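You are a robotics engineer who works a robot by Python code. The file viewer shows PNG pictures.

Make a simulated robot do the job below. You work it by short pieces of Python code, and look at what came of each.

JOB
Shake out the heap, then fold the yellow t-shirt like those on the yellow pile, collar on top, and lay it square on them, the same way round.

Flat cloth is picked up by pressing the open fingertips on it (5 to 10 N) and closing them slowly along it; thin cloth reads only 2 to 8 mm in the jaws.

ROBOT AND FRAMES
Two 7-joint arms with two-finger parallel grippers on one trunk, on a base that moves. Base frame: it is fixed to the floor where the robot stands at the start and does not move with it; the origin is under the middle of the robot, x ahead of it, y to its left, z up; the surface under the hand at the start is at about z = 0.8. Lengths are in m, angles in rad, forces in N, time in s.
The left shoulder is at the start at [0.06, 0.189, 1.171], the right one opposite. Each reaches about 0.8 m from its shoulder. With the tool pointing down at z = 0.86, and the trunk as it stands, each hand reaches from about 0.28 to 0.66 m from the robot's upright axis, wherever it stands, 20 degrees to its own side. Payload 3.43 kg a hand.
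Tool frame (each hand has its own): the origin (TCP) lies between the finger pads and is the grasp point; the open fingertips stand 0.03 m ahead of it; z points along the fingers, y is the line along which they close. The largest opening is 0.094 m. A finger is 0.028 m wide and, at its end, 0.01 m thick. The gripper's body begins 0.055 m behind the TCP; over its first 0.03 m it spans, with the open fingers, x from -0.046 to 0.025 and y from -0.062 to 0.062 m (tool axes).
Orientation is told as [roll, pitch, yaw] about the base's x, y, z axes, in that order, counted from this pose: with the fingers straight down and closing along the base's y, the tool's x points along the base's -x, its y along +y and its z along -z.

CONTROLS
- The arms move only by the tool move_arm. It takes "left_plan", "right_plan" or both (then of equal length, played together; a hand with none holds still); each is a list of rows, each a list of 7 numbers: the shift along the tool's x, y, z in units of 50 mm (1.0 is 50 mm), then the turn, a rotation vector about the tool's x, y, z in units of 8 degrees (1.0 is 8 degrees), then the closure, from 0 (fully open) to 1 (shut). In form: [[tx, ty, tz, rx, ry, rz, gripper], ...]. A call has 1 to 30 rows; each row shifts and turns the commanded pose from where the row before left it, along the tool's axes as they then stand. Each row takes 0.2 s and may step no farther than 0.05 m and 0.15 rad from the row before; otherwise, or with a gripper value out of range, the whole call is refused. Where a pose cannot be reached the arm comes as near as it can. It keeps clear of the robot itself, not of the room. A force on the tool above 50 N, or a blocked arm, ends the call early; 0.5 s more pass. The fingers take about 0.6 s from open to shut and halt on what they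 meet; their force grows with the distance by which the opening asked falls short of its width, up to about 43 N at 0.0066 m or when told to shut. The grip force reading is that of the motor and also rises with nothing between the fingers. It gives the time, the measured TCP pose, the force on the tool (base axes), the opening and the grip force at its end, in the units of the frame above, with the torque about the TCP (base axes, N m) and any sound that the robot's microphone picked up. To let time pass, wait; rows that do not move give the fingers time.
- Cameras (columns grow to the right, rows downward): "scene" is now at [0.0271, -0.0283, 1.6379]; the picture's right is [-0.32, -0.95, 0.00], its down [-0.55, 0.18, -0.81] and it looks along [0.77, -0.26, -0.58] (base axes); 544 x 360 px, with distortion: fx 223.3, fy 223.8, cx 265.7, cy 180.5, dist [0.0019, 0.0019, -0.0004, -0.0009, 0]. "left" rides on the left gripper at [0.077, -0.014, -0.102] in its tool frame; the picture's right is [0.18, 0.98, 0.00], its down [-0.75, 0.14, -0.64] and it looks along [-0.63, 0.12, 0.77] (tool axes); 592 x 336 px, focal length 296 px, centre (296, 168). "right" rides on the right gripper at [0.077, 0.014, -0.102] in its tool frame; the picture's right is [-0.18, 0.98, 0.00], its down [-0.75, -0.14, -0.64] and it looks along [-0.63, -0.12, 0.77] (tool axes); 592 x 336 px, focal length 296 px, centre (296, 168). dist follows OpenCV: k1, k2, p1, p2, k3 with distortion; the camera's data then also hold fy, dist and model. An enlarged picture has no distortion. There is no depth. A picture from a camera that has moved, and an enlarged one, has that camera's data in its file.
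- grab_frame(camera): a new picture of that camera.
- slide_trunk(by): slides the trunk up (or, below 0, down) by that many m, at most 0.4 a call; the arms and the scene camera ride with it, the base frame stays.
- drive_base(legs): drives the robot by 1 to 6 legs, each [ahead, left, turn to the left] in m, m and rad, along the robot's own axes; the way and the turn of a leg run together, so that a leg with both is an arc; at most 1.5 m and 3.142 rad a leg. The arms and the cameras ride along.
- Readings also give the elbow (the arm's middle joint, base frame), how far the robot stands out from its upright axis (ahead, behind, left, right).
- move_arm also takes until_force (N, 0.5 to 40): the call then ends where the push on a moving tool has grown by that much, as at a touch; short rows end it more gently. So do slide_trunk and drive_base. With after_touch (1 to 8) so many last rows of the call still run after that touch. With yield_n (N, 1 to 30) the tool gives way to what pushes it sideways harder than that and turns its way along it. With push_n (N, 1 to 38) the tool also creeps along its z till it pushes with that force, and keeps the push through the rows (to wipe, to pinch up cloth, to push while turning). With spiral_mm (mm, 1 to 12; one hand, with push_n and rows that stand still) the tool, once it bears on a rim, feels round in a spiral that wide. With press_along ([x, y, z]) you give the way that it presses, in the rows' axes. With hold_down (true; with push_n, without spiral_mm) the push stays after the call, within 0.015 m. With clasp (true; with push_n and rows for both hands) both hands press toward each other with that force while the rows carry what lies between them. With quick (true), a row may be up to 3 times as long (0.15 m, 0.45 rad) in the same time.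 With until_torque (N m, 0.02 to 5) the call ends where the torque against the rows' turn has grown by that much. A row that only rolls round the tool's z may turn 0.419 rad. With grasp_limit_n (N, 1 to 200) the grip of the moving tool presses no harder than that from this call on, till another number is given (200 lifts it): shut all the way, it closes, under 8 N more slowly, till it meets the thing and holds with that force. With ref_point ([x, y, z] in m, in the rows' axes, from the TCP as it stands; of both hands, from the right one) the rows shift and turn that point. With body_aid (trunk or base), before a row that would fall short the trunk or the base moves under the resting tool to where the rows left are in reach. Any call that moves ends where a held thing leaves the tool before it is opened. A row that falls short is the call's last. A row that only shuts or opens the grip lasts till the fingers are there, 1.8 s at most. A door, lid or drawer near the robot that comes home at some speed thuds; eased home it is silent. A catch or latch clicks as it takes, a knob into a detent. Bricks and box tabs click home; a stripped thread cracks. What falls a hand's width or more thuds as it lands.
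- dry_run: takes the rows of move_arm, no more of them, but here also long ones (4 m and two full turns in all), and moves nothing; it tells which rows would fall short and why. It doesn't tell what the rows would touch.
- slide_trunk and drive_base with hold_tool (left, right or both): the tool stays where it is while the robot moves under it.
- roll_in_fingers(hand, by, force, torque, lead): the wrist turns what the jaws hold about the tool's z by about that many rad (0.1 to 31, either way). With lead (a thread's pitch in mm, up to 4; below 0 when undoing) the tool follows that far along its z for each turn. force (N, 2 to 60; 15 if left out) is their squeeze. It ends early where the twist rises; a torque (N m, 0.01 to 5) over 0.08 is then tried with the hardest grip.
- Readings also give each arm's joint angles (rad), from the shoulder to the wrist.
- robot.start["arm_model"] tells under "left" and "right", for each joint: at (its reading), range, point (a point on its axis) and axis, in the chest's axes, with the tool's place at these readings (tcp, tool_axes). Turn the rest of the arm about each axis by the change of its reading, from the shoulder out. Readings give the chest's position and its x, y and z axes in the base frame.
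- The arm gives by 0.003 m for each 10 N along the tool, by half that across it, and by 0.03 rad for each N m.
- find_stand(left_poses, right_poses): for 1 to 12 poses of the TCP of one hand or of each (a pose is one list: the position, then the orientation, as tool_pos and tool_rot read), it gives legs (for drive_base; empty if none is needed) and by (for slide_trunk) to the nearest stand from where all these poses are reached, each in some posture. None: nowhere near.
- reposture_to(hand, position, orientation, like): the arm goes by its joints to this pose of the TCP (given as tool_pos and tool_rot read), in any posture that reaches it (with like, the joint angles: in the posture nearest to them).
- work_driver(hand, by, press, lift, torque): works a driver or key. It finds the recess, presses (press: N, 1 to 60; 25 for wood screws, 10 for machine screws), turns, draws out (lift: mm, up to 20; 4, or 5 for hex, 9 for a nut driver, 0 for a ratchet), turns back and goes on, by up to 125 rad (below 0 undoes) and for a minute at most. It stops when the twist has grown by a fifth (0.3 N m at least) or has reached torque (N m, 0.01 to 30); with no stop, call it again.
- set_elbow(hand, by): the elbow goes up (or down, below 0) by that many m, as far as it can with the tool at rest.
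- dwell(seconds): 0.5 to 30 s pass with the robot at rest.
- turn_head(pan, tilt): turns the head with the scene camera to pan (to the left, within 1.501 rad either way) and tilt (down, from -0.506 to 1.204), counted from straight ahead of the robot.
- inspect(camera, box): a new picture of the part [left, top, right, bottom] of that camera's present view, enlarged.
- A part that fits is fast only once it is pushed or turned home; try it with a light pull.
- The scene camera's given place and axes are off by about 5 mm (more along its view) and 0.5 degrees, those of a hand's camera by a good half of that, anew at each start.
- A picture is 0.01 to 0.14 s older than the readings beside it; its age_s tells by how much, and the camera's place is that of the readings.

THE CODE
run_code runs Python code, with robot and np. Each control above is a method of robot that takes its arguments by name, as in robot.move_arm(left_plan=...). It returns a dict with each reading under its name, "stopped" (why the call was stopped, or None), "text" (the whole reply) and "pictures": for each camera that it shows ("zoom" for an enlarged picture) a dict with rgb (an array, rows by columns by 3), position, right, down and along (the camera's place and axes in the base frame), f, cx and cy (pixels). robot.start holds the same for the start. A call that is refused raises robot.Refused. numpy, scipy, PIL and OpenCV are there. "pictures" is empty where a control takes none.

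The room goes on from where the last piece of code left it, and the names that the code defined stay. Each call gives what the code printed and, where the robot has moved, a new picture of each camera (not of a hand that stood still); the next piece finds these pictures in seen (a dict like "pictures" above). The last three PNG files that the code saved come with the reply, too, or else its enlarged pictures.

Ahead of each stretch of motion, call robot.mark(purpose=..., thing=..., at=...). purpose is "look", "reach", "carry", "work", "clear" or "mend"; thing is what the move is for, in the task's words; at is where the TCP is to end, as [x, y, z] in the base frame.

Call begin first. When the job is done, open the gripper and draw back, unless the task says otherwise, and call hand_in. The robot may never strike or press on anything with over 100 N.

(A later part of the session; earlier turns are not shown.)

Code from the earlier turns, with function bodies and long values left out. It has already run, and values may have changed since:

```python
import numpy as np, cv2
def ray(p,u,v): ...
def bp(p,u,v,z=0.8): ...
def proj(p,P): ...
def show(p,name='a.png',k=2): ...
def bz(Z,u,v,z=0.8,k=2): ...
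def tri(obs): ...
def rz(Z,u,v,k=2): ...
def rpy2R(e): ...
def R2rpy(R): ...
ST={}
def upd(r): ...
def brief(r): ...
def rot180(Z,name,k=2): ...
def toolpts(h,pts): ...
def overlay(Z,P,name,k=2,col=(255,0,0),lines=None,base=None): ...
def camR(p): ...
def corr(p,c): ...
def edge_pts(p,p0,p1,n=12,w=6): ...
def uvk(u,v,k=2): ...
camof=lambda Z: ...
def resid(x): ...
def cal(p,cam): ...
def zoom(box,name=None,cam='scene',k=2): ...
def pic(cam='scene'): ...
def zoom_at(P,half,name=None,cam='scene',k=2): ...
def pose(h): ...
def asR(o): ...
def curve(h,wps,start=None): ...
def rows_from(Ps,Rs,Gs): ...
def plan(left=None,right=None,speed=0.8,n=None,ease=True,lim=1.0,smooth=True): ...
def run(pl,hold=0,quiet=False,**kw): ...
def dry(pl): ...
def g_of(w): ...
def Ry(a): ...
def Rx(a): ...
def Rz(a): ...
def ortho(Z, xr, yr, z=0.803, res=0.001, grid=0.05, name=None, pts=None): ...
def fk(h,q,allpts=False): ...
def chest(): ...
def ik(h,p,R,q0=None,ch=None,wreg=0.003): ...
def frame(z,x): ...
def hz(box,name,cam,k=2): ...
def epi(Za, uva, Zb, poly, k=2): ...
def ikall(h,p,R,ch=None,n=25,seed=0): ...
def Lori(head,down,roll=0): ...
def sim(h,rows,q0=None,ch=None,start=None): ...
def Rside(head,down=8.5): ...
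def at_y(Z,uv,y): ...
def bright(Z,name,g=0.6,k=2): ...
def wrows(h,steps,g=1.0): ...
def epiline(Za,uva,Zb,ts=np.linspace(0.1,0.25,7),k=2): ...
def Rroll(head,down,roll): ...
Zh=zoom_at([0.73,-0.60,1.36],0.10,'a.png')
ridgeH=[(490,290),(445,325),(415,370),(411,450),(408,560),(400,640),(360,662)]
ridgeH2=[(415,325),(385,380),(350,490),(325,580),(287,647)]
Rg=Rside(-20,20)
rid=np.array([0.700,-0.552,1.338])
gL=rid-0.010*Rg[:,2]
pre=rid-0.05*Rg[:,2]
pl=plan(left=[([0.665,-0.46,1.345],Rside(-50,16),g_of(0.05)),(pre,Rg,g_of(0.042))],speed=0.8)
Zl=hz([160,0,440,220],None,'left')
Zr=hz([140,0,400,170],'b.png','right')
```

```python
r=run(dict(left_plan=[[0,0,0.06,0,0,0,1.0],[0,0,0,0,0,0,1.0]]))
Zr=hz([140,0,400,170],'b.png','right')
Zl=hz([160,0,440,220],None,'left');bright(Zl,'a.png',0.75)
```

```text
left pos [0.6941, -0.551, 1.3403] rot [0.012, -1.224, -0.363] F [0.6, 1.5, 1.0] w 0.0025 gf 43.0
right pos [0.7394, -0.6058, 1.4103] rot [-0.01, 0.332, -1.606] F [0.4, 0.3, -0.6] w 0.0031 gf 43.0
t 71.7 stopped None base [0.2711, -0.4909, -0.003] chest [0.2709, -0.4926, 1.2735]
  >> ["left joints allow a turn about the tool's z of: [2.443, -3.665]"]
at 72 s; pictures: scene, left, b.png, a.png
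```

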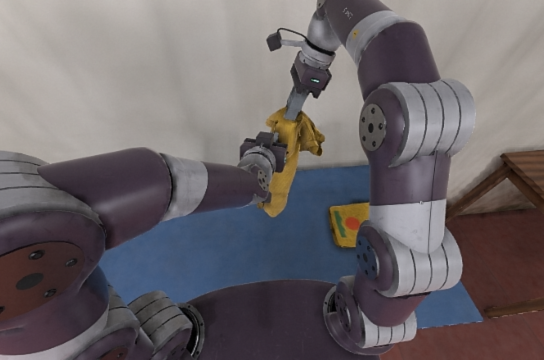

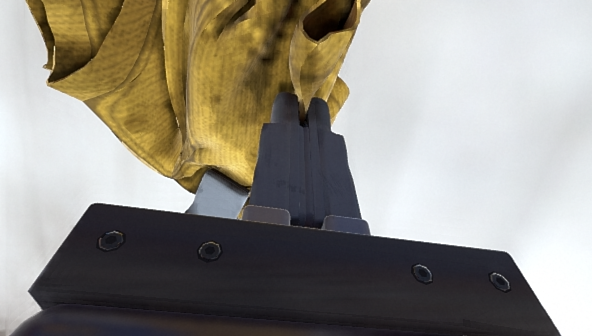

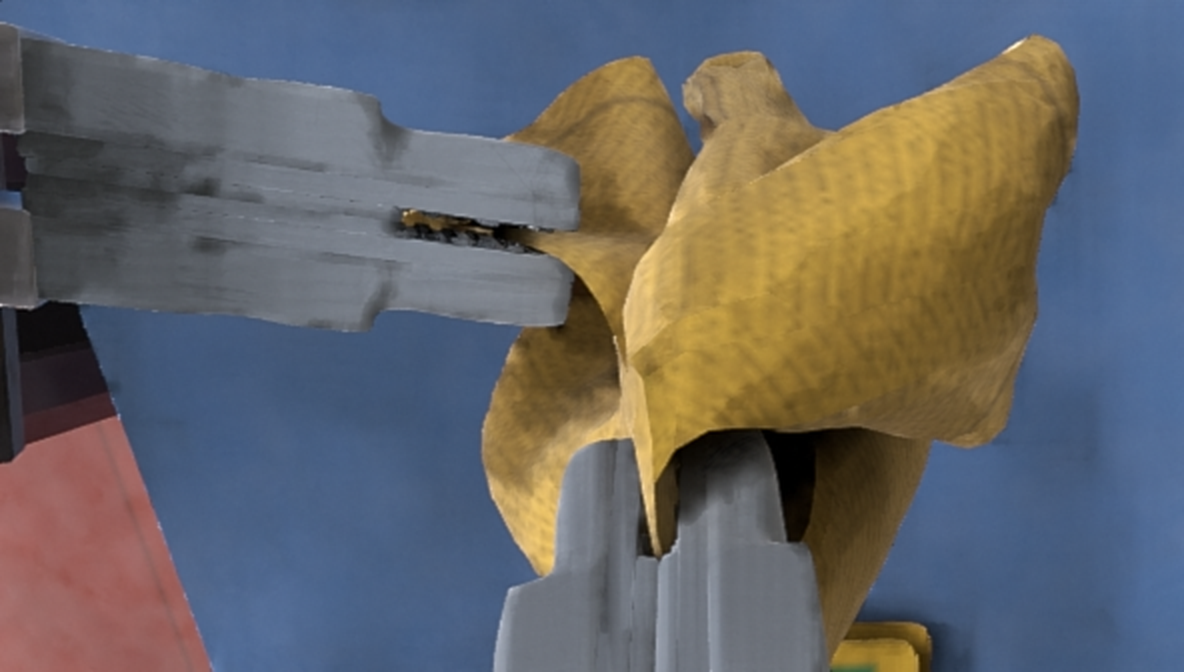

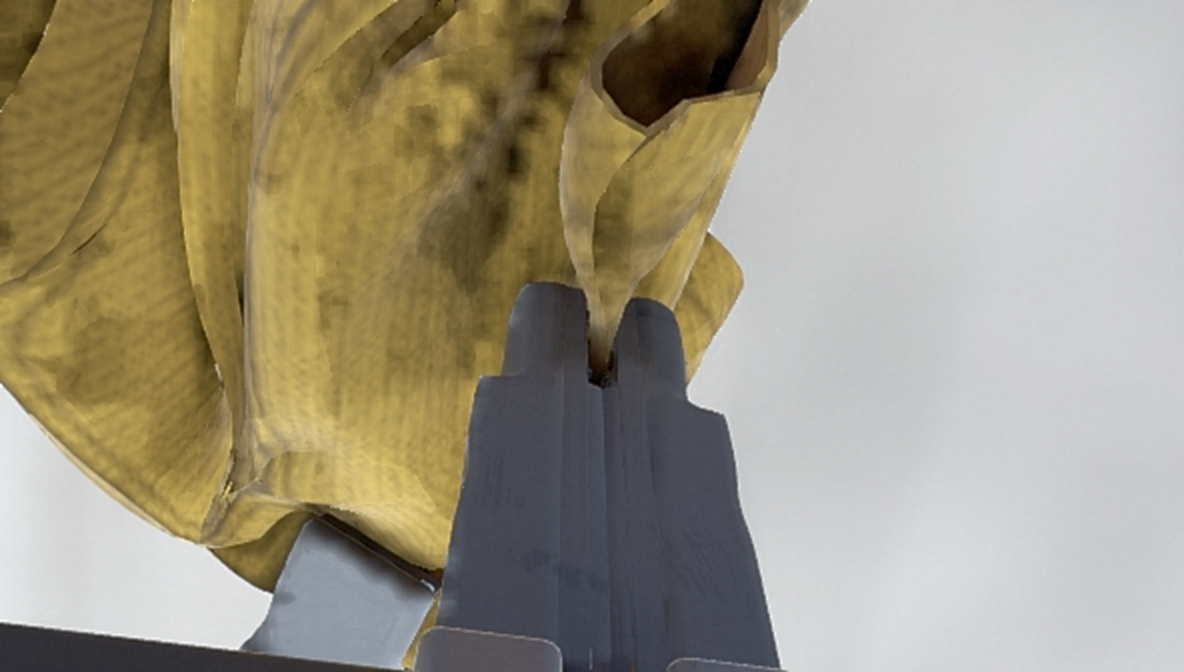

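```python
robot.mark(purpose='mend',thing='draw the caught shoulder out of the right jaws',at=[0.665,-0.535,1.295])
r=run(dict(right_plan=[[0,0,0,0,0,0,1.0]]),grasp_limit_n=5)
pL,RL=pose('left')
r=run(plan(left=[(pL+np.array([-0.5,0.3,-0.8])*0.055,)],n=8,ease=False),until_force=5)
Zr=hz([100,0,400,190],'b.png','right')
Zl=hz([100,0,440,240],None,'left');bright(Zl,'a.png',0.75)
```

```text
left pos [0.6939, -0.5511, 1.3402] rot [0.012, -1.224, -0.363] F [0.6, 1.4, 0.8] w 0.0025 gf 43.2
right pos [0.7397, -0.6058, 1.41] rot [-0.012, 0.332, -1.608] F [0.4, 0.4, 0.0] w 0.0042 gf 4.3
t 73.7 stopped None base [0.2711, -0.4909, -0.003] chest [0.2708, -0.4926, 1.2735]
  >> ["right joints allow a turn about the tool's z of: [4.363, -1.396]"]
left pos [0.6663, -0.5346, 1.2958] rot [0.014, -1.224, -0.366] F [0.7, 1.5, 1.0] w 0.0025 gf 43.1
right pos [0.7391, -0.6058, 1.4107] rot [-0.012, 0.332, -1.608] F [0.3, 0.3, -0.4] w 0.0035 gf 2.3
t 76.4 stopped None base [0.2711, -0.4909, -0.003] chest [0.2708, -0.4926, 1.2735]
  >> ["left joints allow a turn about the tool's z of: [2.618, -3.316]"]
at 77 s; pictures: scene, left, b.png, a.png
```

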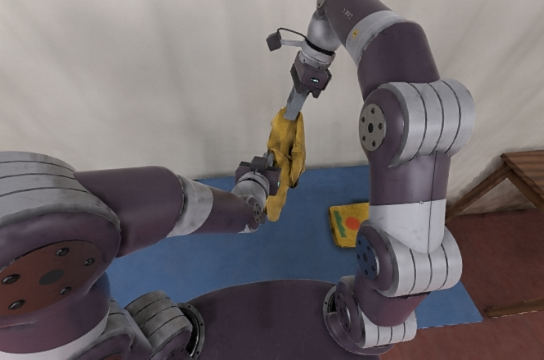

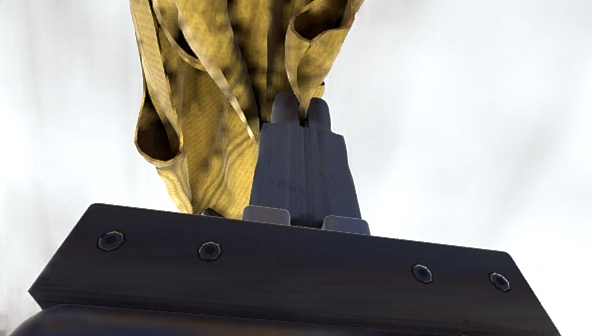

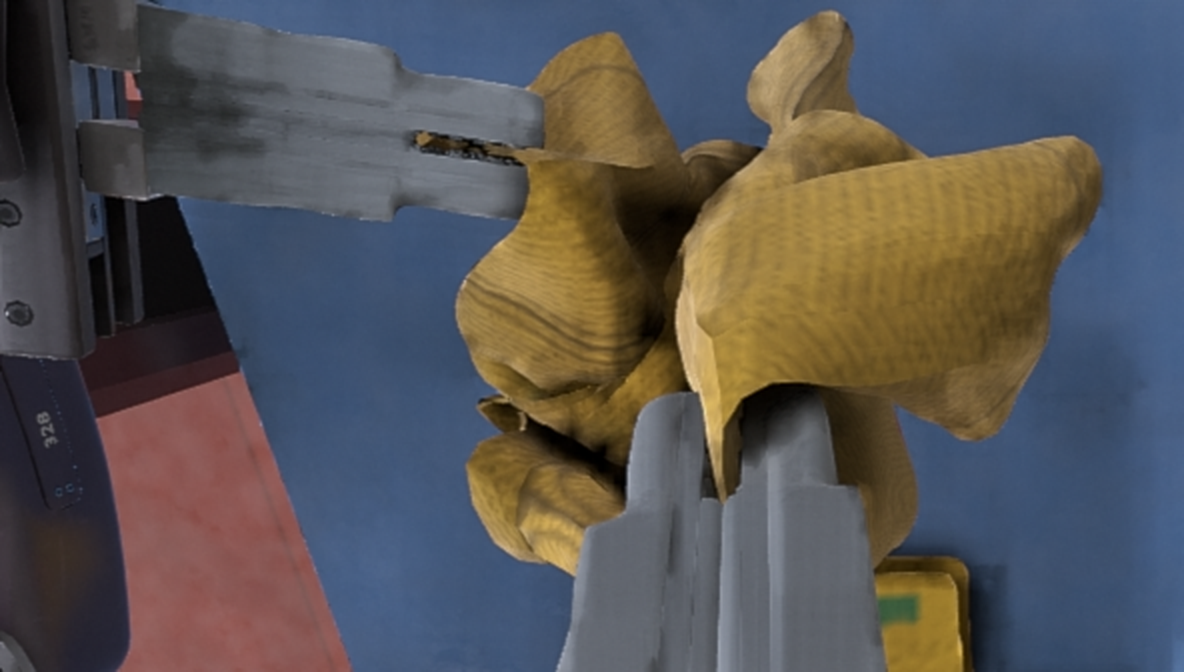

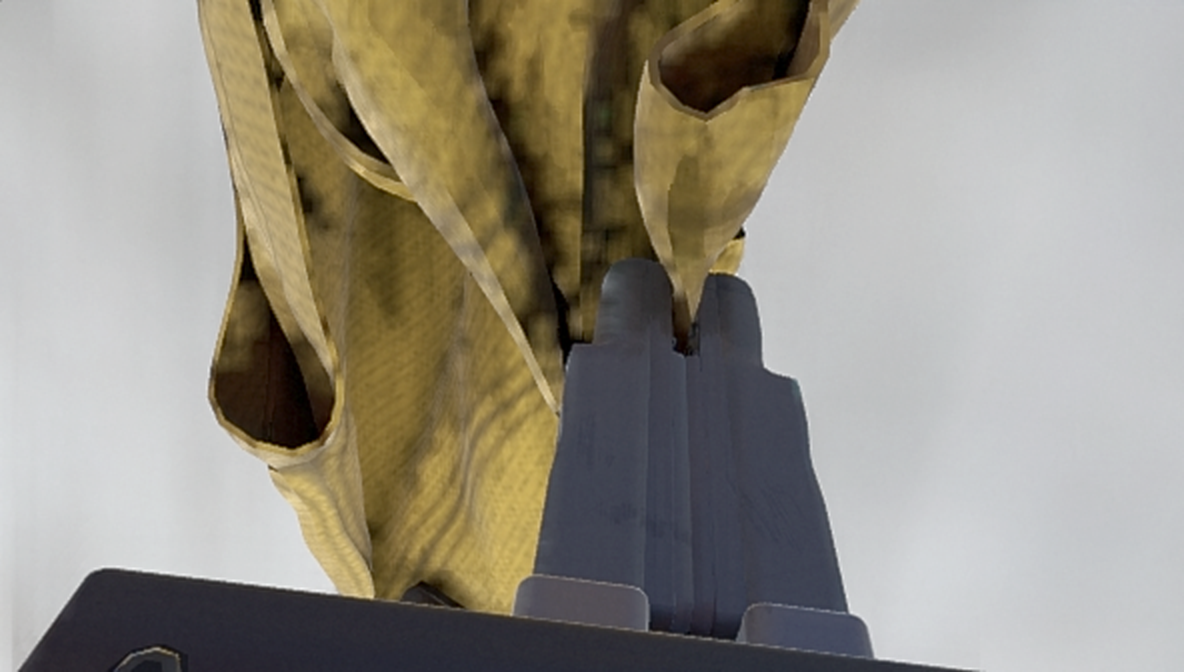

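```python
r=run(dict(right_plan=[[0,0,0,0,0,0,1.0]]),grasp_limit_n=200)
wr=[([0.745,-0.615,1.40],Rroll(90,68,-120)),([0.74,-0.632,1.385],Rroll(90,65,-60)),([0.73,-0.645,1.37],Rroll(90,62,0))]
wl=[([0.675,-0.47,1.305],Rside(-42,24)),([0.70,-0.395,1.315],Rside(-66,28)),([0.73,-0.328,1.325],Rside(-90,32))]
pl=plan(left=wl,right=wr,speed=0.95)
print(sim('right',pl['right_plan'])[-1],sim('left',pl['left_plan'])[-1]);d=dry(pl)
```

```text
left pos [0.6665, -0.5346, 1.296] rot [0.012, -1.224, -0.365] F [0.7, 1.5, 1.1] w 0.0025 gf 43.0
right pos [0.7393, -0.6053, 1.4105] rot [-0.014, 0.332, -1.609] F [0.5, 0.2, -0.4] w 0.0025 gf 43.6
t 79.6 stopped None base [0.2711, -0.4909, -0.003] chest [0.2708, -0.4926, 1.2735]
  >> ["right joints allow a turn about the tool's z of: [4.363, -1.396]"]
[ 0.1425  0.2142  0.2227  1.2867 -2.6577 -1.5036  1.3703  0.      0.    ] [ 0.3636  0.5006 -0.0535  1.6574 -2.224  -1.5584  0.937   0.      0.    ]
23 rows: every row is in reach
at 81 s; pictures: scene
```

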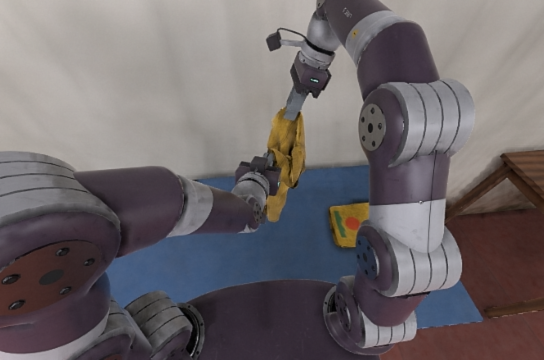

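```python
robot.mark(purpose='work',thing='spread the yellow t-shirt between both hands',at=[0.73,-0.328,1.325])
r=run(pl)
Zh=zoom_at([0.73,-0.49,1.17],0.27,'a.png')
```

```text
left pos [0.7292, -0.3274, 1.3238] rot [0.007, -1.016, -1.571] F [-0.4, 0.6, 0.3] w 0.0025 gf 43.0
right pos [0.7305, -0.6455, 1.3704] rot [-0.002, -0.488, 1.571] F [0.6, 0.4, -0.4] w 0.0025 gf 43.2
t 86.2 stopped None base [0.2711, -0.4909, -0.003] chest [0.2715, -0.4917, 1.2736]
  >> ["left joints allow a turn about the tool's z of: [3.84, -1.92]", "right joints allow a turn about the tool's z of: [1.571, -4.363]"]
at 86 s; pictures: scene, right, left, a.png
```

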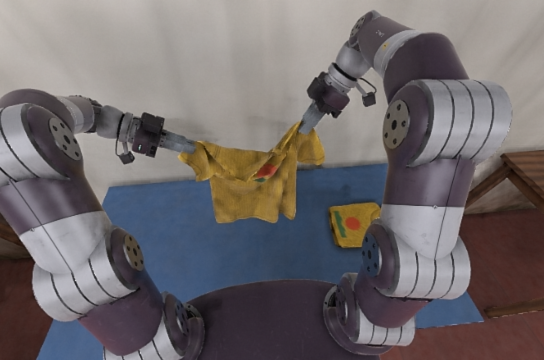

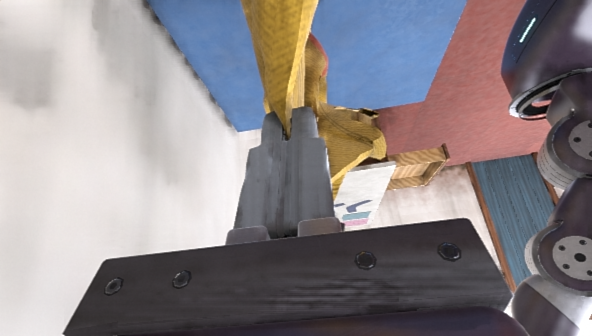

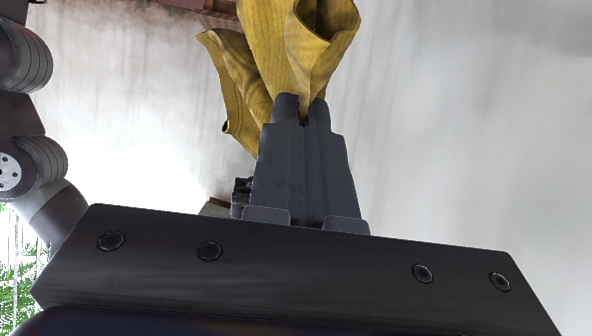

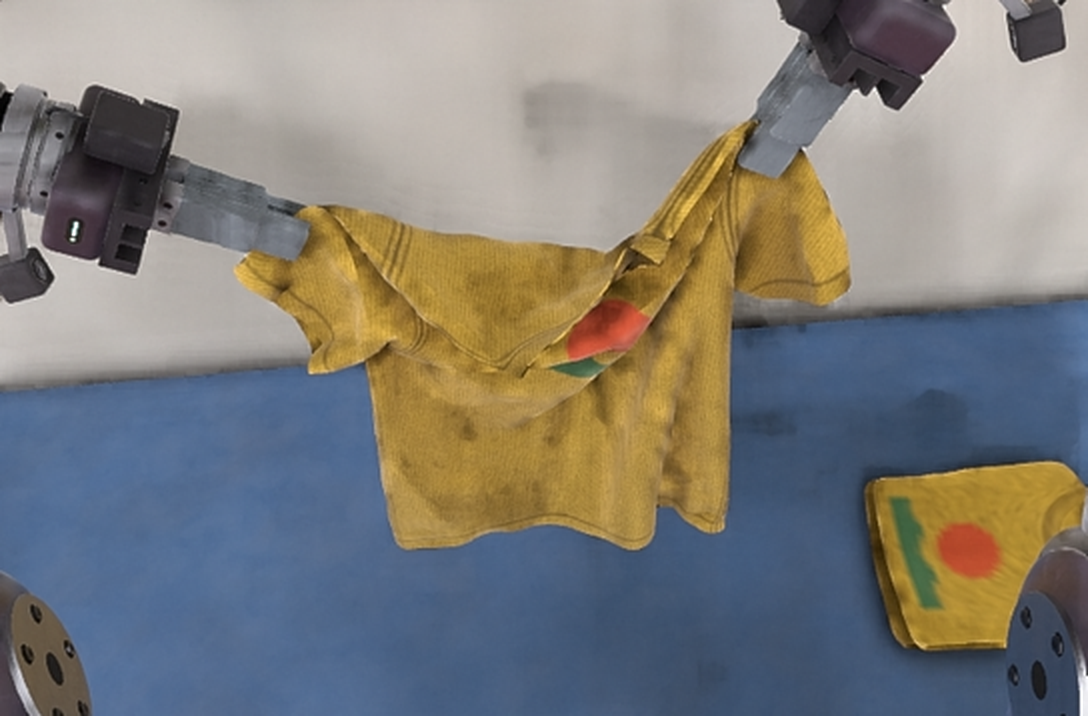

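```python
pL,RL=pose('left');pR,RR_=pose('right')
r=run(plan(left=[(pL+[0,0.03,0.0],Rside(-90,24))],right=[(pR+[0,-0.025,0],Rside(90,55))],n=8,ease=False),until_force=3)
Zh=zoom_at([0.73,-0.49,1.2],0.24,'a.png')
```

```text
left pos [0.7288, -0.2972, 1.3243] rot [0.0, -1.15, -1.567] F [-0.4, 0.8, 0.1] w 0.0025 gf 42.6
right pos [0.7305, -0.6707, 1.3703] rot [-0.003, -0.612, 1.574] F [0.3, 0.3, -0.4] w 0.0025 gf 43.0
t 89.8 stopped None base [0.2711, -0.4909, -0.003] chest [0.2714, -0.4917, 1.2736]
  >> ["left joints allow a turn about the tool's z of: [3.84, -2.094]", "right joints allow a turn about the tool's z of: [1.745, -4.189]"]
at 90 s; pictures: scene, right, left, a.png
```

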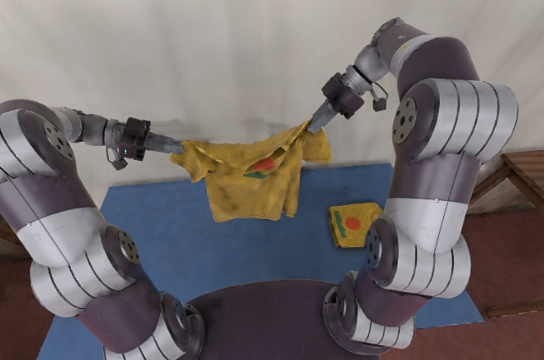

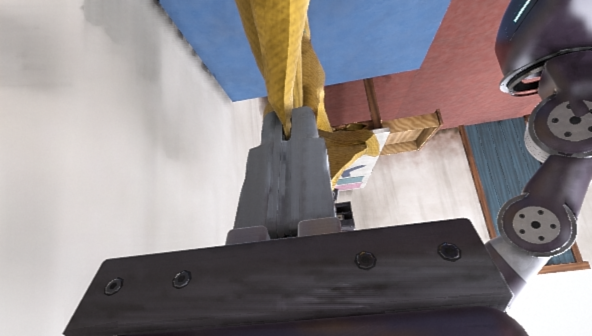

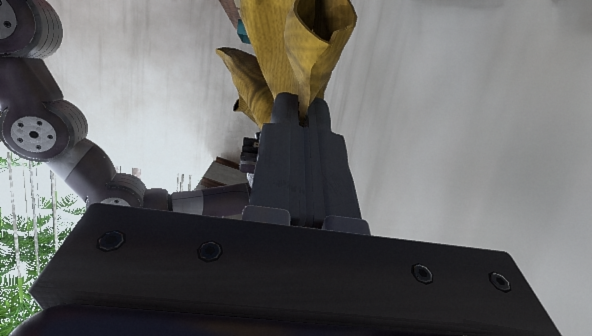

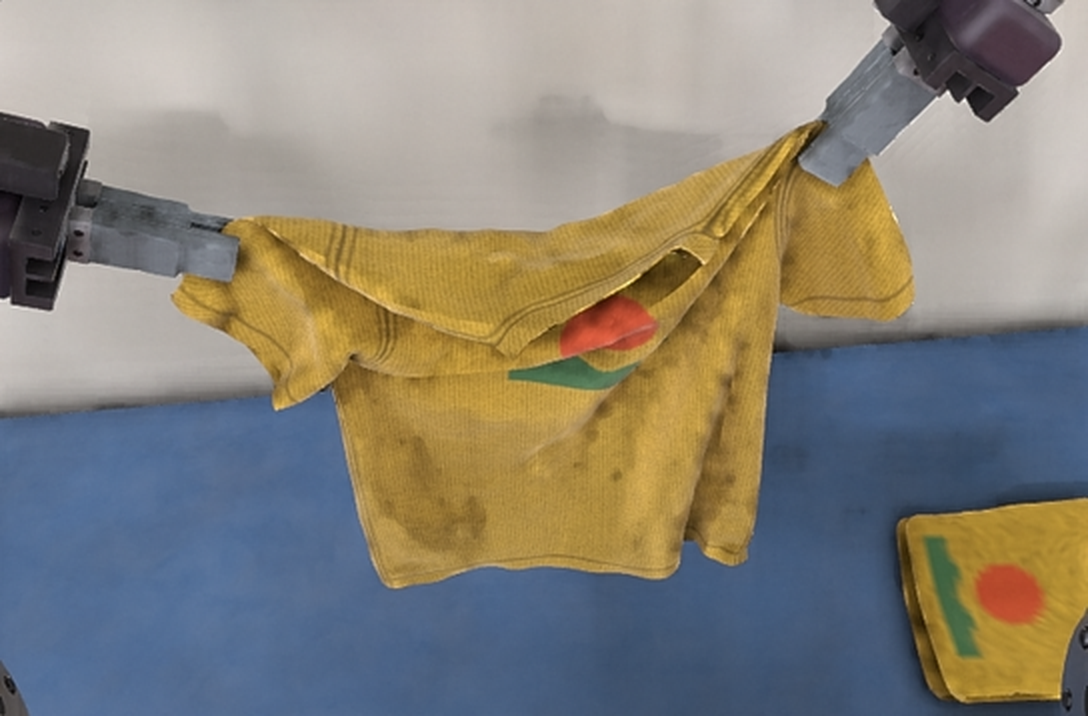

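```python
pL,RL=pose('left');pR,RR_=pose('right')
r=run(plan(left=[(pL+[0,0.02,-0.018],)],right=[(pR+[0,-0.012,0],)],n=6,ease=False),until_force=2.5)
Zh=zoom_at([0.73,-0.49,1.2],0.24,'a.png')
```

```text
left pos [0.7288, -0.2772, 1.306] rot [0.0, -1.152, -1.567] F [-0.5, 0.6, 0.3] w 0.0025 gf 43.0
right pos [0.731, -0.6819, 1.3694] rot [-0.002, -0.611, 1.574] F [0.3, 0.4, -0.5] w 0.0025 gf 43.5
t 92.1 stopped None base [0.2711, -0.4909, -0.003] chest [0.2717, -0.4916, 1.2736]
  >> ["left joints allow a turn about the tool's z of: [3.84, -2.094]", "right joints allow a turn about the tool's z of: [1.745, -4.189]"]
at 92 s; pictures: scene, right, left, a.png
```

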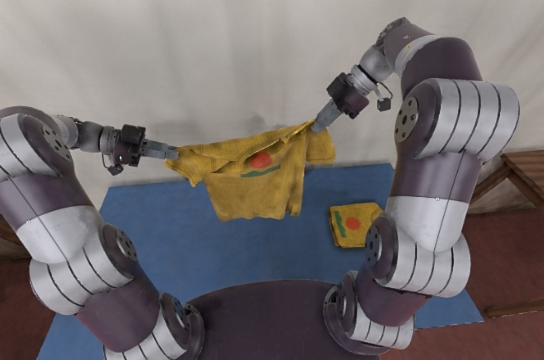

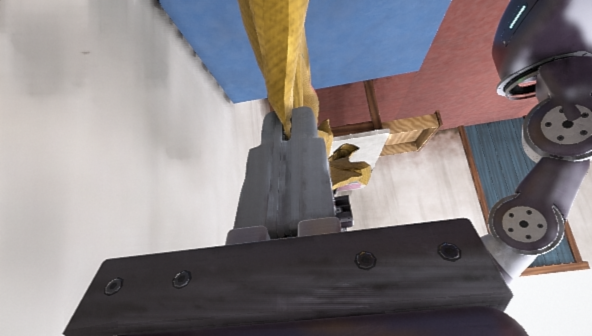

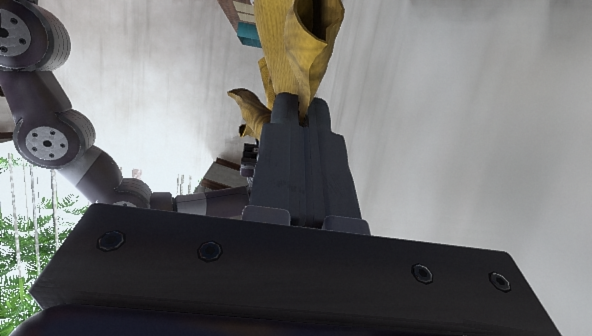

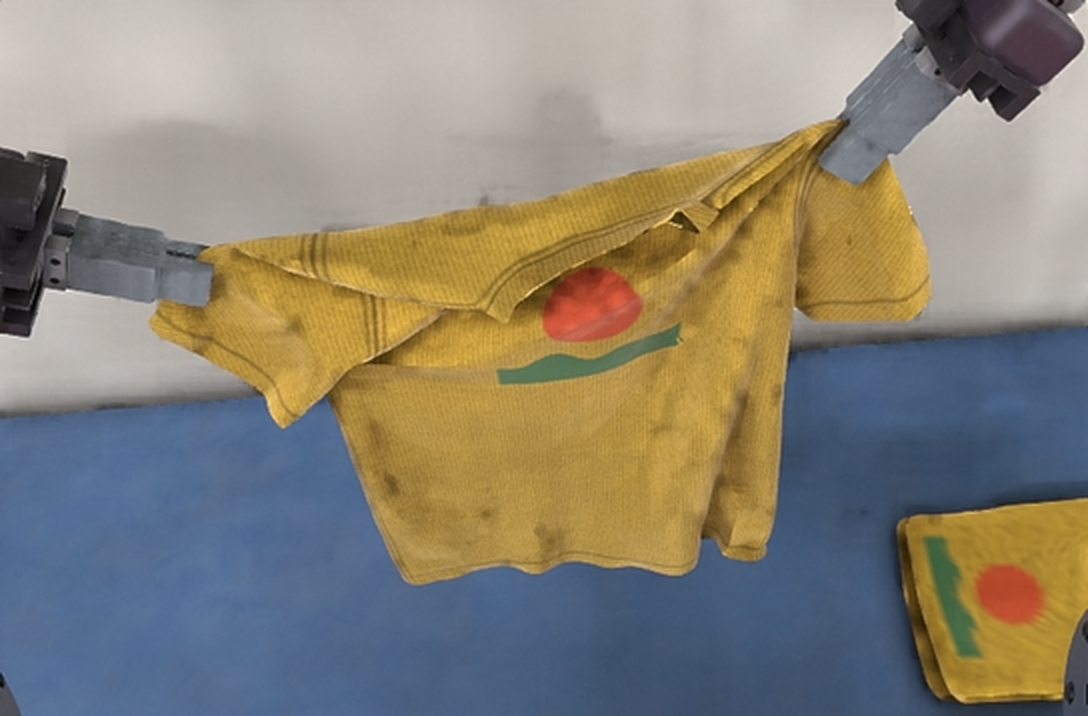

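```python
def at_x(Z,uv,x):
    o,d=rz(Z,*uv);return o+d*(x-o[0])/d[0]
for n,uv in dict(pitB=(335,385),hemB=(408,584),hemMid=(580,562),pleat=(695,570),hemA=(765,556),pitA=(795,305),tipA=(835,125),gripB=(215,250),cuffAtop=(930,295),cuffAbot=(800,320),cuffBtop=(152,320),cuffBbot=(283,427),gL=(498,378),gR=(680,333)).items():
    print(n,at_x(Zh,uv,0.73))
```

```text
pitB [ 0.73   -0.3503  1.1925]
hemB [ 0.73   -0.3496  0.9112]
hemMid [ 0.73   -0.5027  0.9183]
pleat [ 0.73   -0.6075  0.8807]
hemA [ 0.73   -0.6716  0.8933]
pitA [ 0.73   -0.657   1.2294]
tipA [ 0.73   -0.6611  1.3713]
gripB [ 0.73   -0.3125  1.3203]
cuffAtop [ 0.73   -0.7479  1.227 ]
cuffAbot [ 0.73   -0.6623  1.2142]
cuffBtop [ 0.73   -0.2587  1.2691]
cuffBbot [ 0.73   -0.3054  1.1527]
gL [ 0.73   -0.458   1.1837]
gR [ 0.73   -0.5817  1.2124]
at 92 s; pictures: none, as the robot has not moved
```

```python
def pinch(h,d=0.02):
    p,R=pose(h);return p+d*R[:,2]
def at_pinch(P,R,d=0.02): return np.array(P,float)-d*R[:,2]
qL_,qR_=pinch('left'),pinch('right');print(qL_,qR_,np.linalg.norm(qL_-qR_))
RLn=Rside(-90,40)
robot.mark(purpose='work',thing='shake out the yellow t-shirt',at=at_pinch(qL_+[0,0.002,0.035],RLn).tolist())
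r=run(plan(left=[(at_pinch(qL_+[0,0.002,0.038],RLn),RLn)],n=4),quiet=True)
f=np.array([0.05,0,-0.07]);steps=[f,-f,0*f,f,-f,0*f,f,-f,0*f]
r=run(dict(left_plan=wrows('left',steps),right_plan=wrows('right',steps)),quick=True)
```

```text
[ 0.7289 -0.2955  1.2979] [ 0.731  -0.6704  1.353 ] 0.37899518129886794
  >> ["left joints allow a turn about the tool's z of: [4.014, -1.92]"]
left pos [0.7372, -0.2786, 1.3461] rot [-0.014, -0.873, -1.567] F [0.5, 0.4, -0.3] w 0.0025 gf 43.4
right pos [0.7388, -0.6815, 1.3663] rot [0.007, -0.611, 1.569] F [1.0, 0.3, -0.6] w 0.0025 gf 42.4
t 96.1 stopped None base [0.2714, -0.4909, -0.003] chest [0.278, -0.4918, 1.2732]
  >> ["left joints allow a turn about the tool's z of: [4.014, -1.92]", "right joints allow a turn about the tool's z of: [1.745, -4.189]"]
at 96 s; pictures: scene, right, left
```

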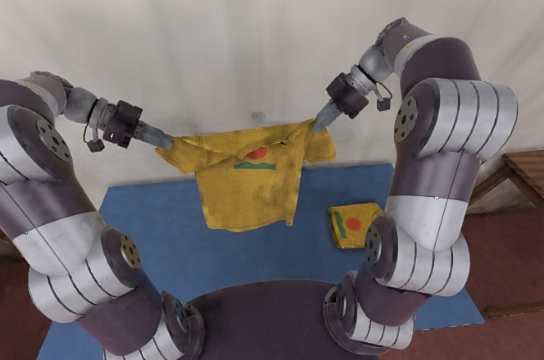

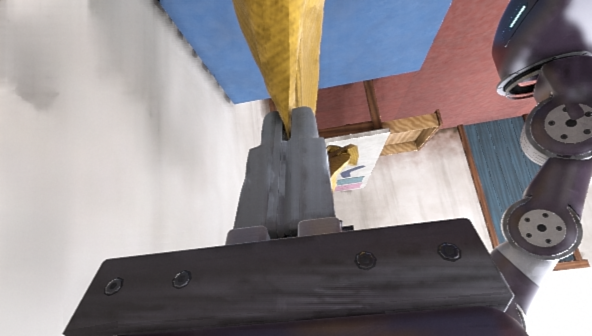

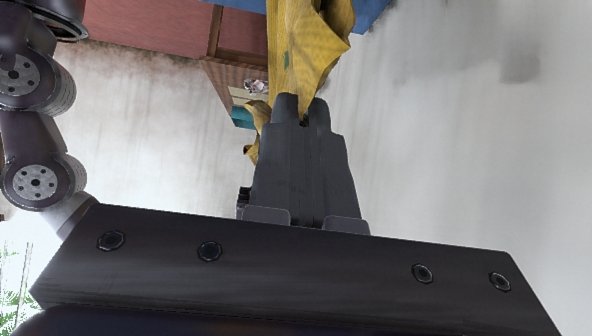

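```python
Zh=zoom_at([0.73,-0.49,1.2],0.24,'a.png')
for c_ in ('left','right'): print(c_,ST[c_+'_width'],pinch(c_))
```

```text
left 0.0025 [ 0.737  -0.2939  1.3333]
right 0.0025 [ 0.7387 -0.67    1.3499]
at 97 s; pictures: a.png
```

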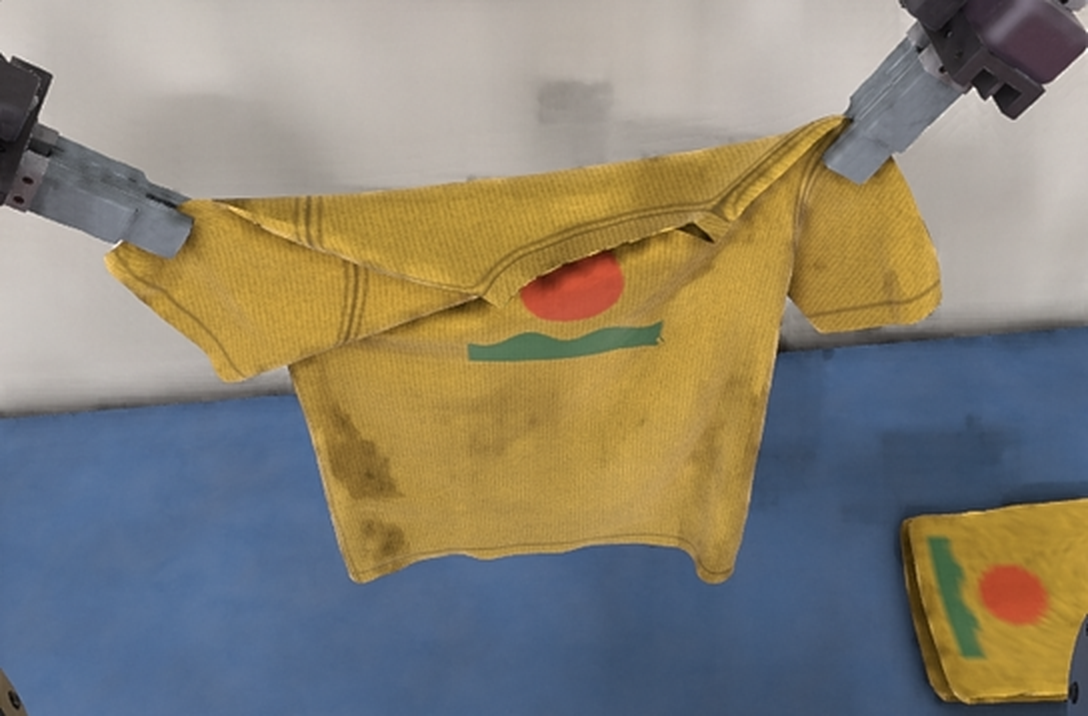

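```python
def pair(M,pitch,dL=40,dR=55,half=0.188,off=0.008,head=0.0):
    """M: middle of the two pinches; pitch: hands turned forward about y"""
    T=Rz(head)@Ry(-np.radians(pitch))
    RL=T@Rside(-90,dL);RR=T@Rside(90,dR)
    M=np.array(M,float)
    return (at_pinch(M+T@[0,half,-off],RL),RL),(at_pinch(M+T@[0,-half,off],RR),RR)
def lay_wps(ym,xs=0.905,xe=0.405):
    K=[((0.79,1.335),25,45,55),((xs,1.275),48,50,55),((xs-0.045,1.215),48,50,55),((0.66,1.035),46,52,55),((0.47,0.875),45,55,55),((xe,0.838),45,55,55)]
    W=[pair([x,ym,z],pt,a,b) for (x,z),pt,a,b in K]
    return [w[0] for w in W],[w[1] for w in W]
bx,by=0.155,-0.37
dxy=np.array([bx-0.2714,by+0.4909,0]);c,C=chest();ch=(c+dxy,C)
wl,wr=lay_wps(by+0.008)
for h,w in(('left',wl),('right',wr)):
    q=np.array(ST[h+'_joint angles'])
    for p_,R_ in w:
        q,e1,e2=ik(h,p_,R_,q,ch);print(h,p_,q,round(e1,4),round(e2,3))
```

```text
left [ 0.7874 -0.1599  1.3406] [ 0.3253  0.8991 -0.1465  0.9064 -2.2595 -1.4504  0.9658] 0.0001 0.0
left [ 0.8996 -0.1611  1.2799] [ 0.2705  1.2943 -0.1907  0.4801 -2.1501 -1.1702  0.7556] 0.0002 0.001
left [ 0.8546 -0.1611  1.2199] [ 0.2924  0.9268  0.1129  0.9983 -1.9276 -0.9817  0.2839] 0.0001 0.001
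left [ 0.6544 -0.1617  1.0404] [ 0.4377  0.5727  0.7768  1.5379 -1.4308 -0.9379 -0.7374] 0.0001 0.001
left [ 0.4641 -0.1625  0.8809] [ 0.8346  0.8778  1.2015  1.4025 -1.3741 -0.9846 -1.4663] 0.0 0.0
left [ 0.3991 -0.1625  0.8439] [ 1.1579  1.0536  1.2259  1.3086 -1.5863 -0.871  -1.6112] 0.0 0.0
right [ 0.7797 -0.5615  1.3571] [ 0.2352  0.6415  0.1185  0.863  -2.4205 -1.3251  1.0782] 0.0 0.0
right [ 0.8869 -0.5615  1.2913] [ 0.2121  0.9064  0.1775  0.6431 -2.162  -0.984   0.6828] 0.0 0.0
right [ 0.8419 -0.5615  1.2313] [ 0.2309  0.6425  0.4849  0.9089 -1.9506 -0.8541  0.3277] 0.0001 0.0
right [ 0.6425 -0.5615  1.0519] [ 0.3706  0.2162  1.2488  1.3101 -1.4178 -0.8627 -0.6253] 0.0001 0.001
right [ 0.4528 -0.5615  0.8922] [ 0.7948  0.5804  1.6331  1.157  -1.4176 -0.9741 -1.3326] 0.0 0.0
right [ 0.3878 -0.5615  0.8552] [ 1.162   0.8036  1.6331  1.0602 -1.6737 -0.8718 -1.492 ] 0.0 0.0
at 97 s; pictures: none, as the robot has not moved
```

```python
robot.mark(purpose='carry',thing='lay the yellow t-shirt face down on the table',at=[0.40,-0.16,0.845])
r=upd(robot.drive_base(legs=[[-0.116,0.121,0]]));brief(r)
ym=ST['robot x, y, heading'][1]+0.006
wl,wr=lay_wps(ym,xs=0.897)
eL,eR=pair([0.425,ym,0.885],45,55,55)
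pl=plan(left=wl[:4]+[eL],right=wr[:4]+[eR],speed=0.75)
d=dry(pl)
if 'every row' in d['text']: r=run(pl)
```

```text
left pos [0.6143, -0.1585, 1.3498] rot [0.0, -0.874, -1.576] F [-0.4, 0.8, 0.3] w 0.0025 gf 43.2
right pos [0.6152, -0.5627, 1.3707] rot [-0.005, -0.609, 1.572] F [0.2, 0.4, -0.1] w 0.0025 gf 42.9
t 99.2 stopped None base [0.1548, -0.3697, -0.009] chest [0.1569, -0.3712, 1.2734]
26 rows: left hand would fall short: row 8 (row 8: the arm is stretched; short by 0.013 m and 0.035 rad; another posture of the arm reaches the last pose; with body_aid the robot looks for a place from which the rows are in reach)
at 99 s; pictures: scene, right, left
```

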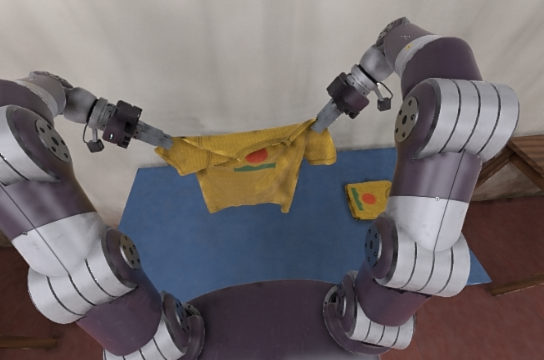

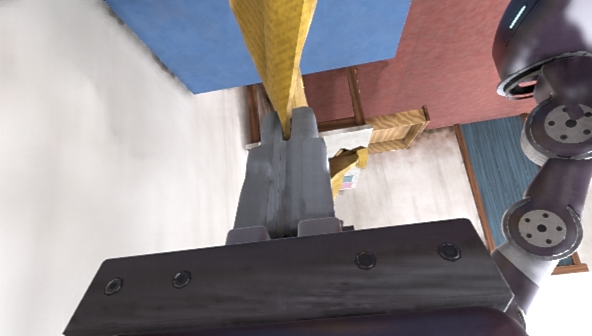

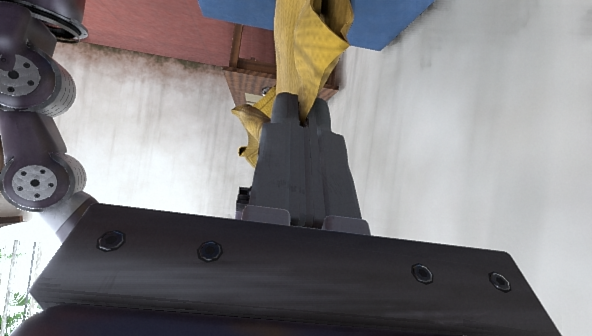

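```python
K=[((0.78,1.335),28,45,55),((0.884,1.275),53,50,55),((0.845,1.215),50,50,55),((0.655,1.035),46,52,55),((0.43,0.885),45,55,55)]
W=[pair([x,ym,z],pt,a,b) for (x,z),pt,a,b in K]
pl=plan(left=[w[0] for w in W],right=[w[1] for w in W],speed=0.7)
d=dry(pl)
if 'every row' in d['text']:
    r=run(pl)
    Zh=zoom_at([0.60,ym,0.82],0.30,'a.png')
```

```text
28 rows: every row is in reach
left pos [0.4259, -0.1646, 0.8913] rot [0.883, -0.417, -2.037] F [0.3, 0.7, 0.8] w 0.0025 gf 42.7
right pos [0.4134, -0.5633, 0.9016] rot [-0.885, -0.419, 2.03] F [0.3, 0.3, -0.1] w 0.0025 gf 43.0
t 109.5 stopped None base [0.1549, -0.3698, -0.009] chest [0.1571, -0.373, 1.2692]
  >> ["left joints allow a turn about the tool's z of: [1.571, -4.887]", "right joints allow a turn about the tool's z of: [4.887, -1.571]"]
at 110 s; pictures: scene, right, left, a.png
```

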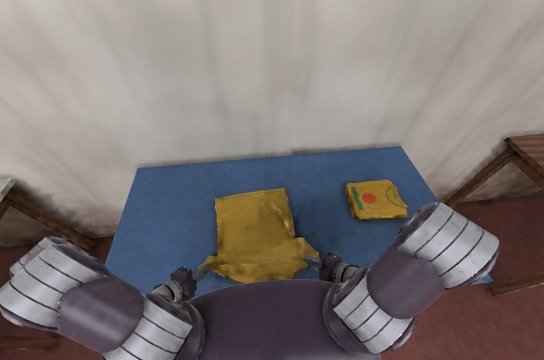

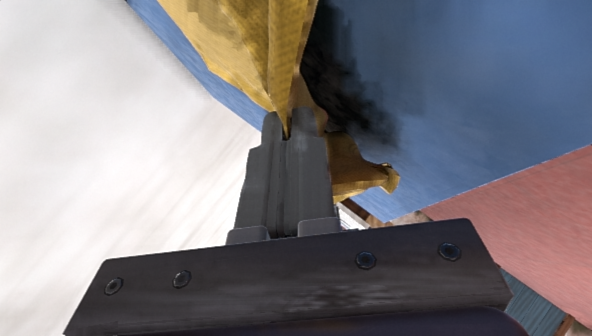

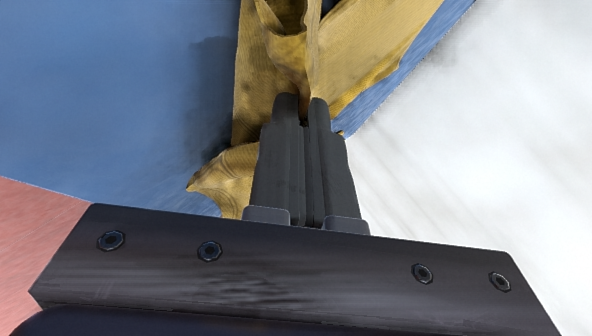

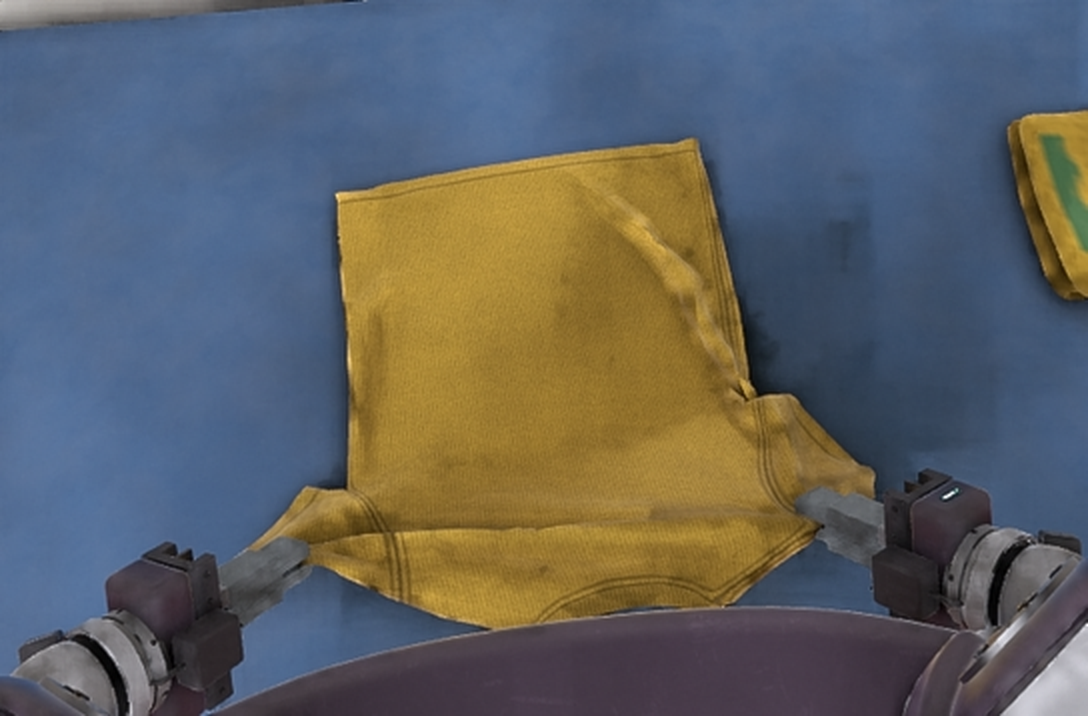

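```python
Zl=hz([160,110,320,230],None,'left');bright(Zl,'b.png',0.8)
Zr=hz([290,100,450,230],None,'right');bright(Zr,'c.png',0.8)
ortho(Zh,(0.3,0.98),(-0.72,-0.05),0.803,0.0009,name='a.png');
pl_=pic('left');pr_=pic('right')
print(tri([ray(pl_,187,188),ray(pr_,398,180)]))
```

```text
(array([ 0.3709, -0.3556,  0.8241]), [0.0022, 0.0022])
at 110 s; pictures: b.png, c.png, a.png
```

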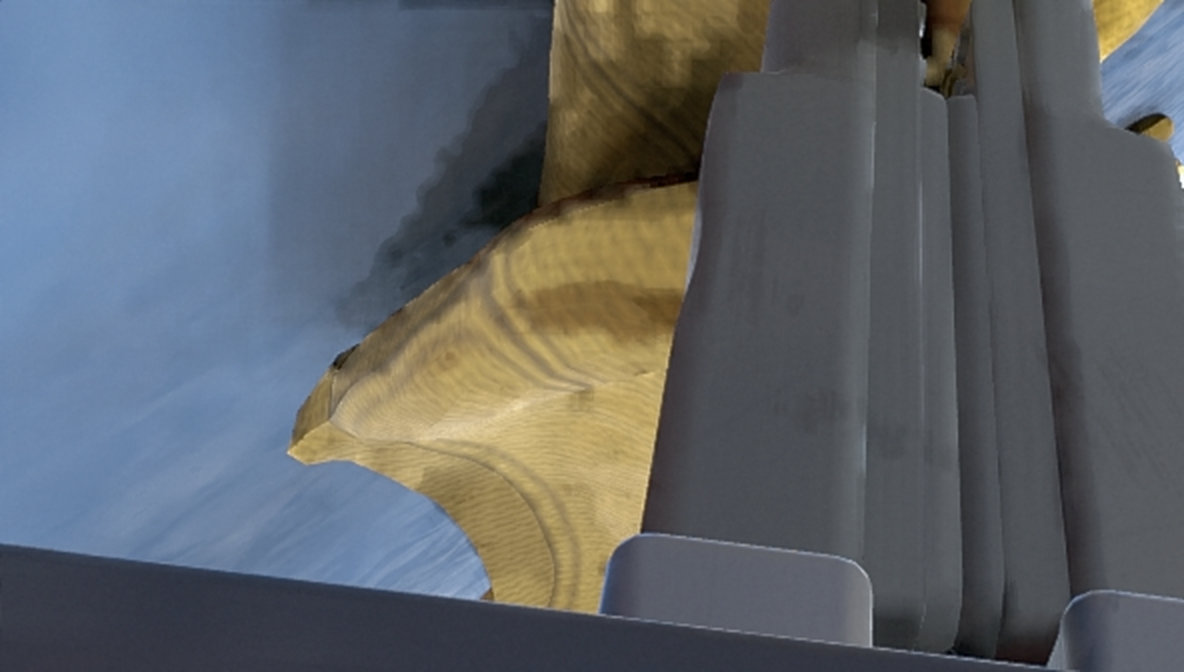

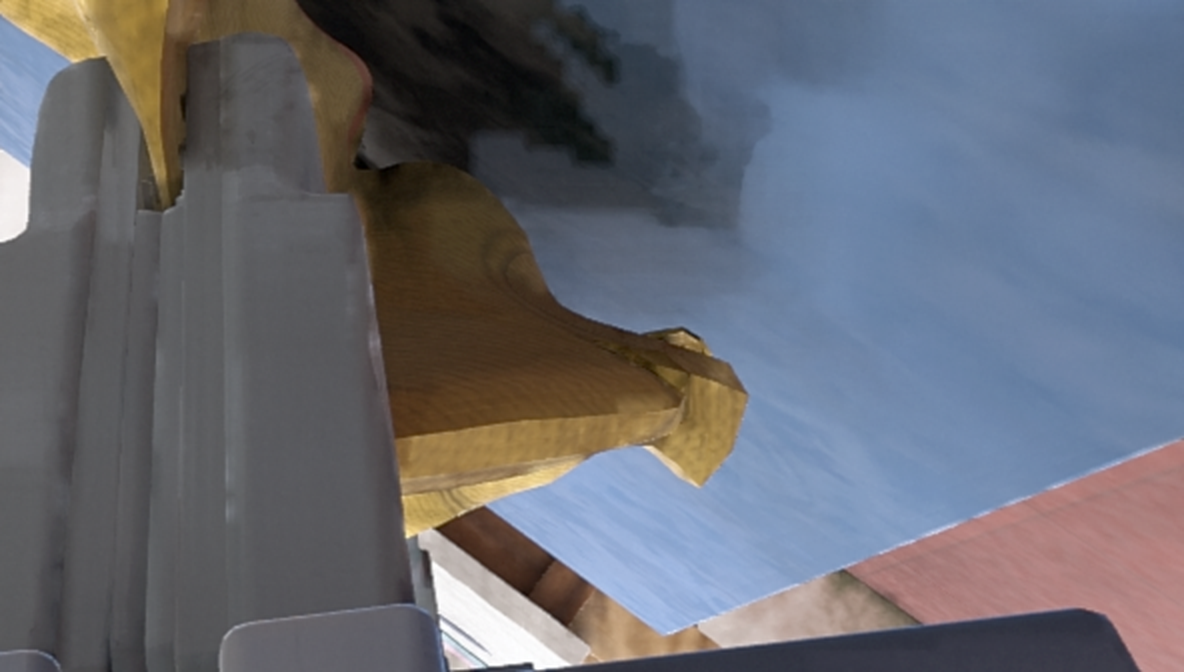

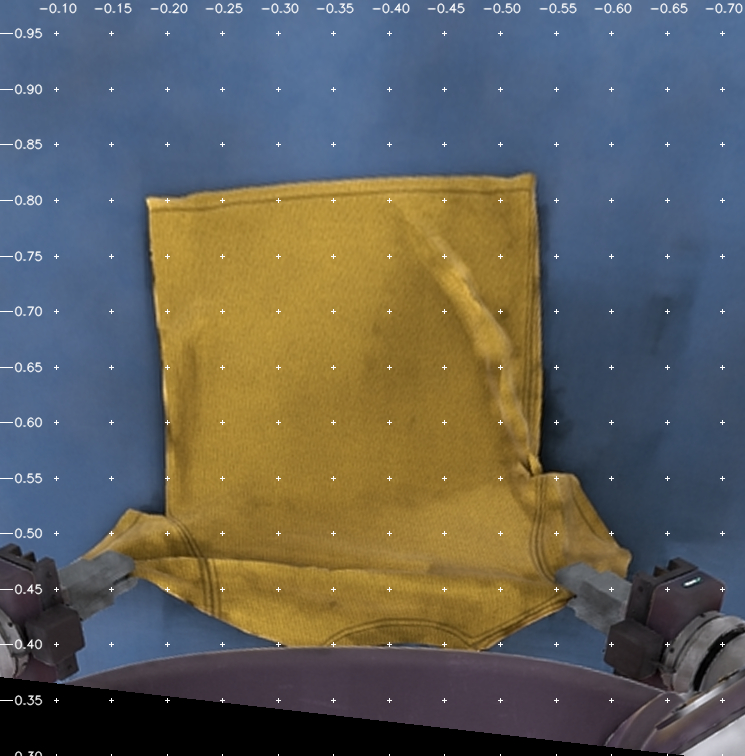

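```python
def lowest(p,R,w=0.02):
    pts=[[sx*0.014,sy*(w/2+0.01),0.03] for sx in(-1,1) for sy in(-1,1)]+[[sx*0.014,sy*(w/2+0.017),0.005] for sx in(-1,1) for sy in(-1,1)]
    pts+=[[x_,sy*0.062,z_] for x_ in(-0.046,0.025) for sy in(-1,1) for z_ in(-0.055,-0.085)]+[[0.077+a,b,-0.102+c_] for a in(-.022,.022) for b in(-.035,.035) for c_ in(-.022,.022)]
    P=np.array(p)+np.array(pts)@R.T;i=P[:,2].argmin();return round(P[i,2],4),pts[i]
eL,eR=pair([0.432,ym,0.828],42,55,55,half=0.186,off=0.0)
print(lowest(*eL),lowest(*eR))
r=run(plan(left=[eL],right=[eR],n=6),until_force=6)
Zh=zoom_at([0.58,ym,0.82],0.27,'a.png')
Zl=hz([100,40,400,230],None,'left');bright(Zl,'b.png',0.8)
```

```text
(np.float64(0.8026), [0.014, -0.02, 0.03]) (np.float64(0.8026), [0.014, 0.02, 0.03])
left pos [0.4204, -0.166, 0.8394] rot [0.834, -0.442, -2.002] F [0.3, 0.9, 0.5] w 0.0025 gf 43.3
right pos [0.4211, -0.5619, 0.8406] rot [-0.834, -0.443, 2.012] F [0.4, 0.1, 0.2] w 0.0025 gf 42.9
t 112.8 stopped None base [0.1549, -0.3698, -0.009] chest [0.1572, -0.3731, 1.2692]
  >> ["left joints allow a turn about the tool's z of: [1.745, -4.887]", "right joints allow a turn about the tool's z of: [4.887, -1.571]"]
at 113 s; pictures: scene, right, left, a.png, b.png
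```

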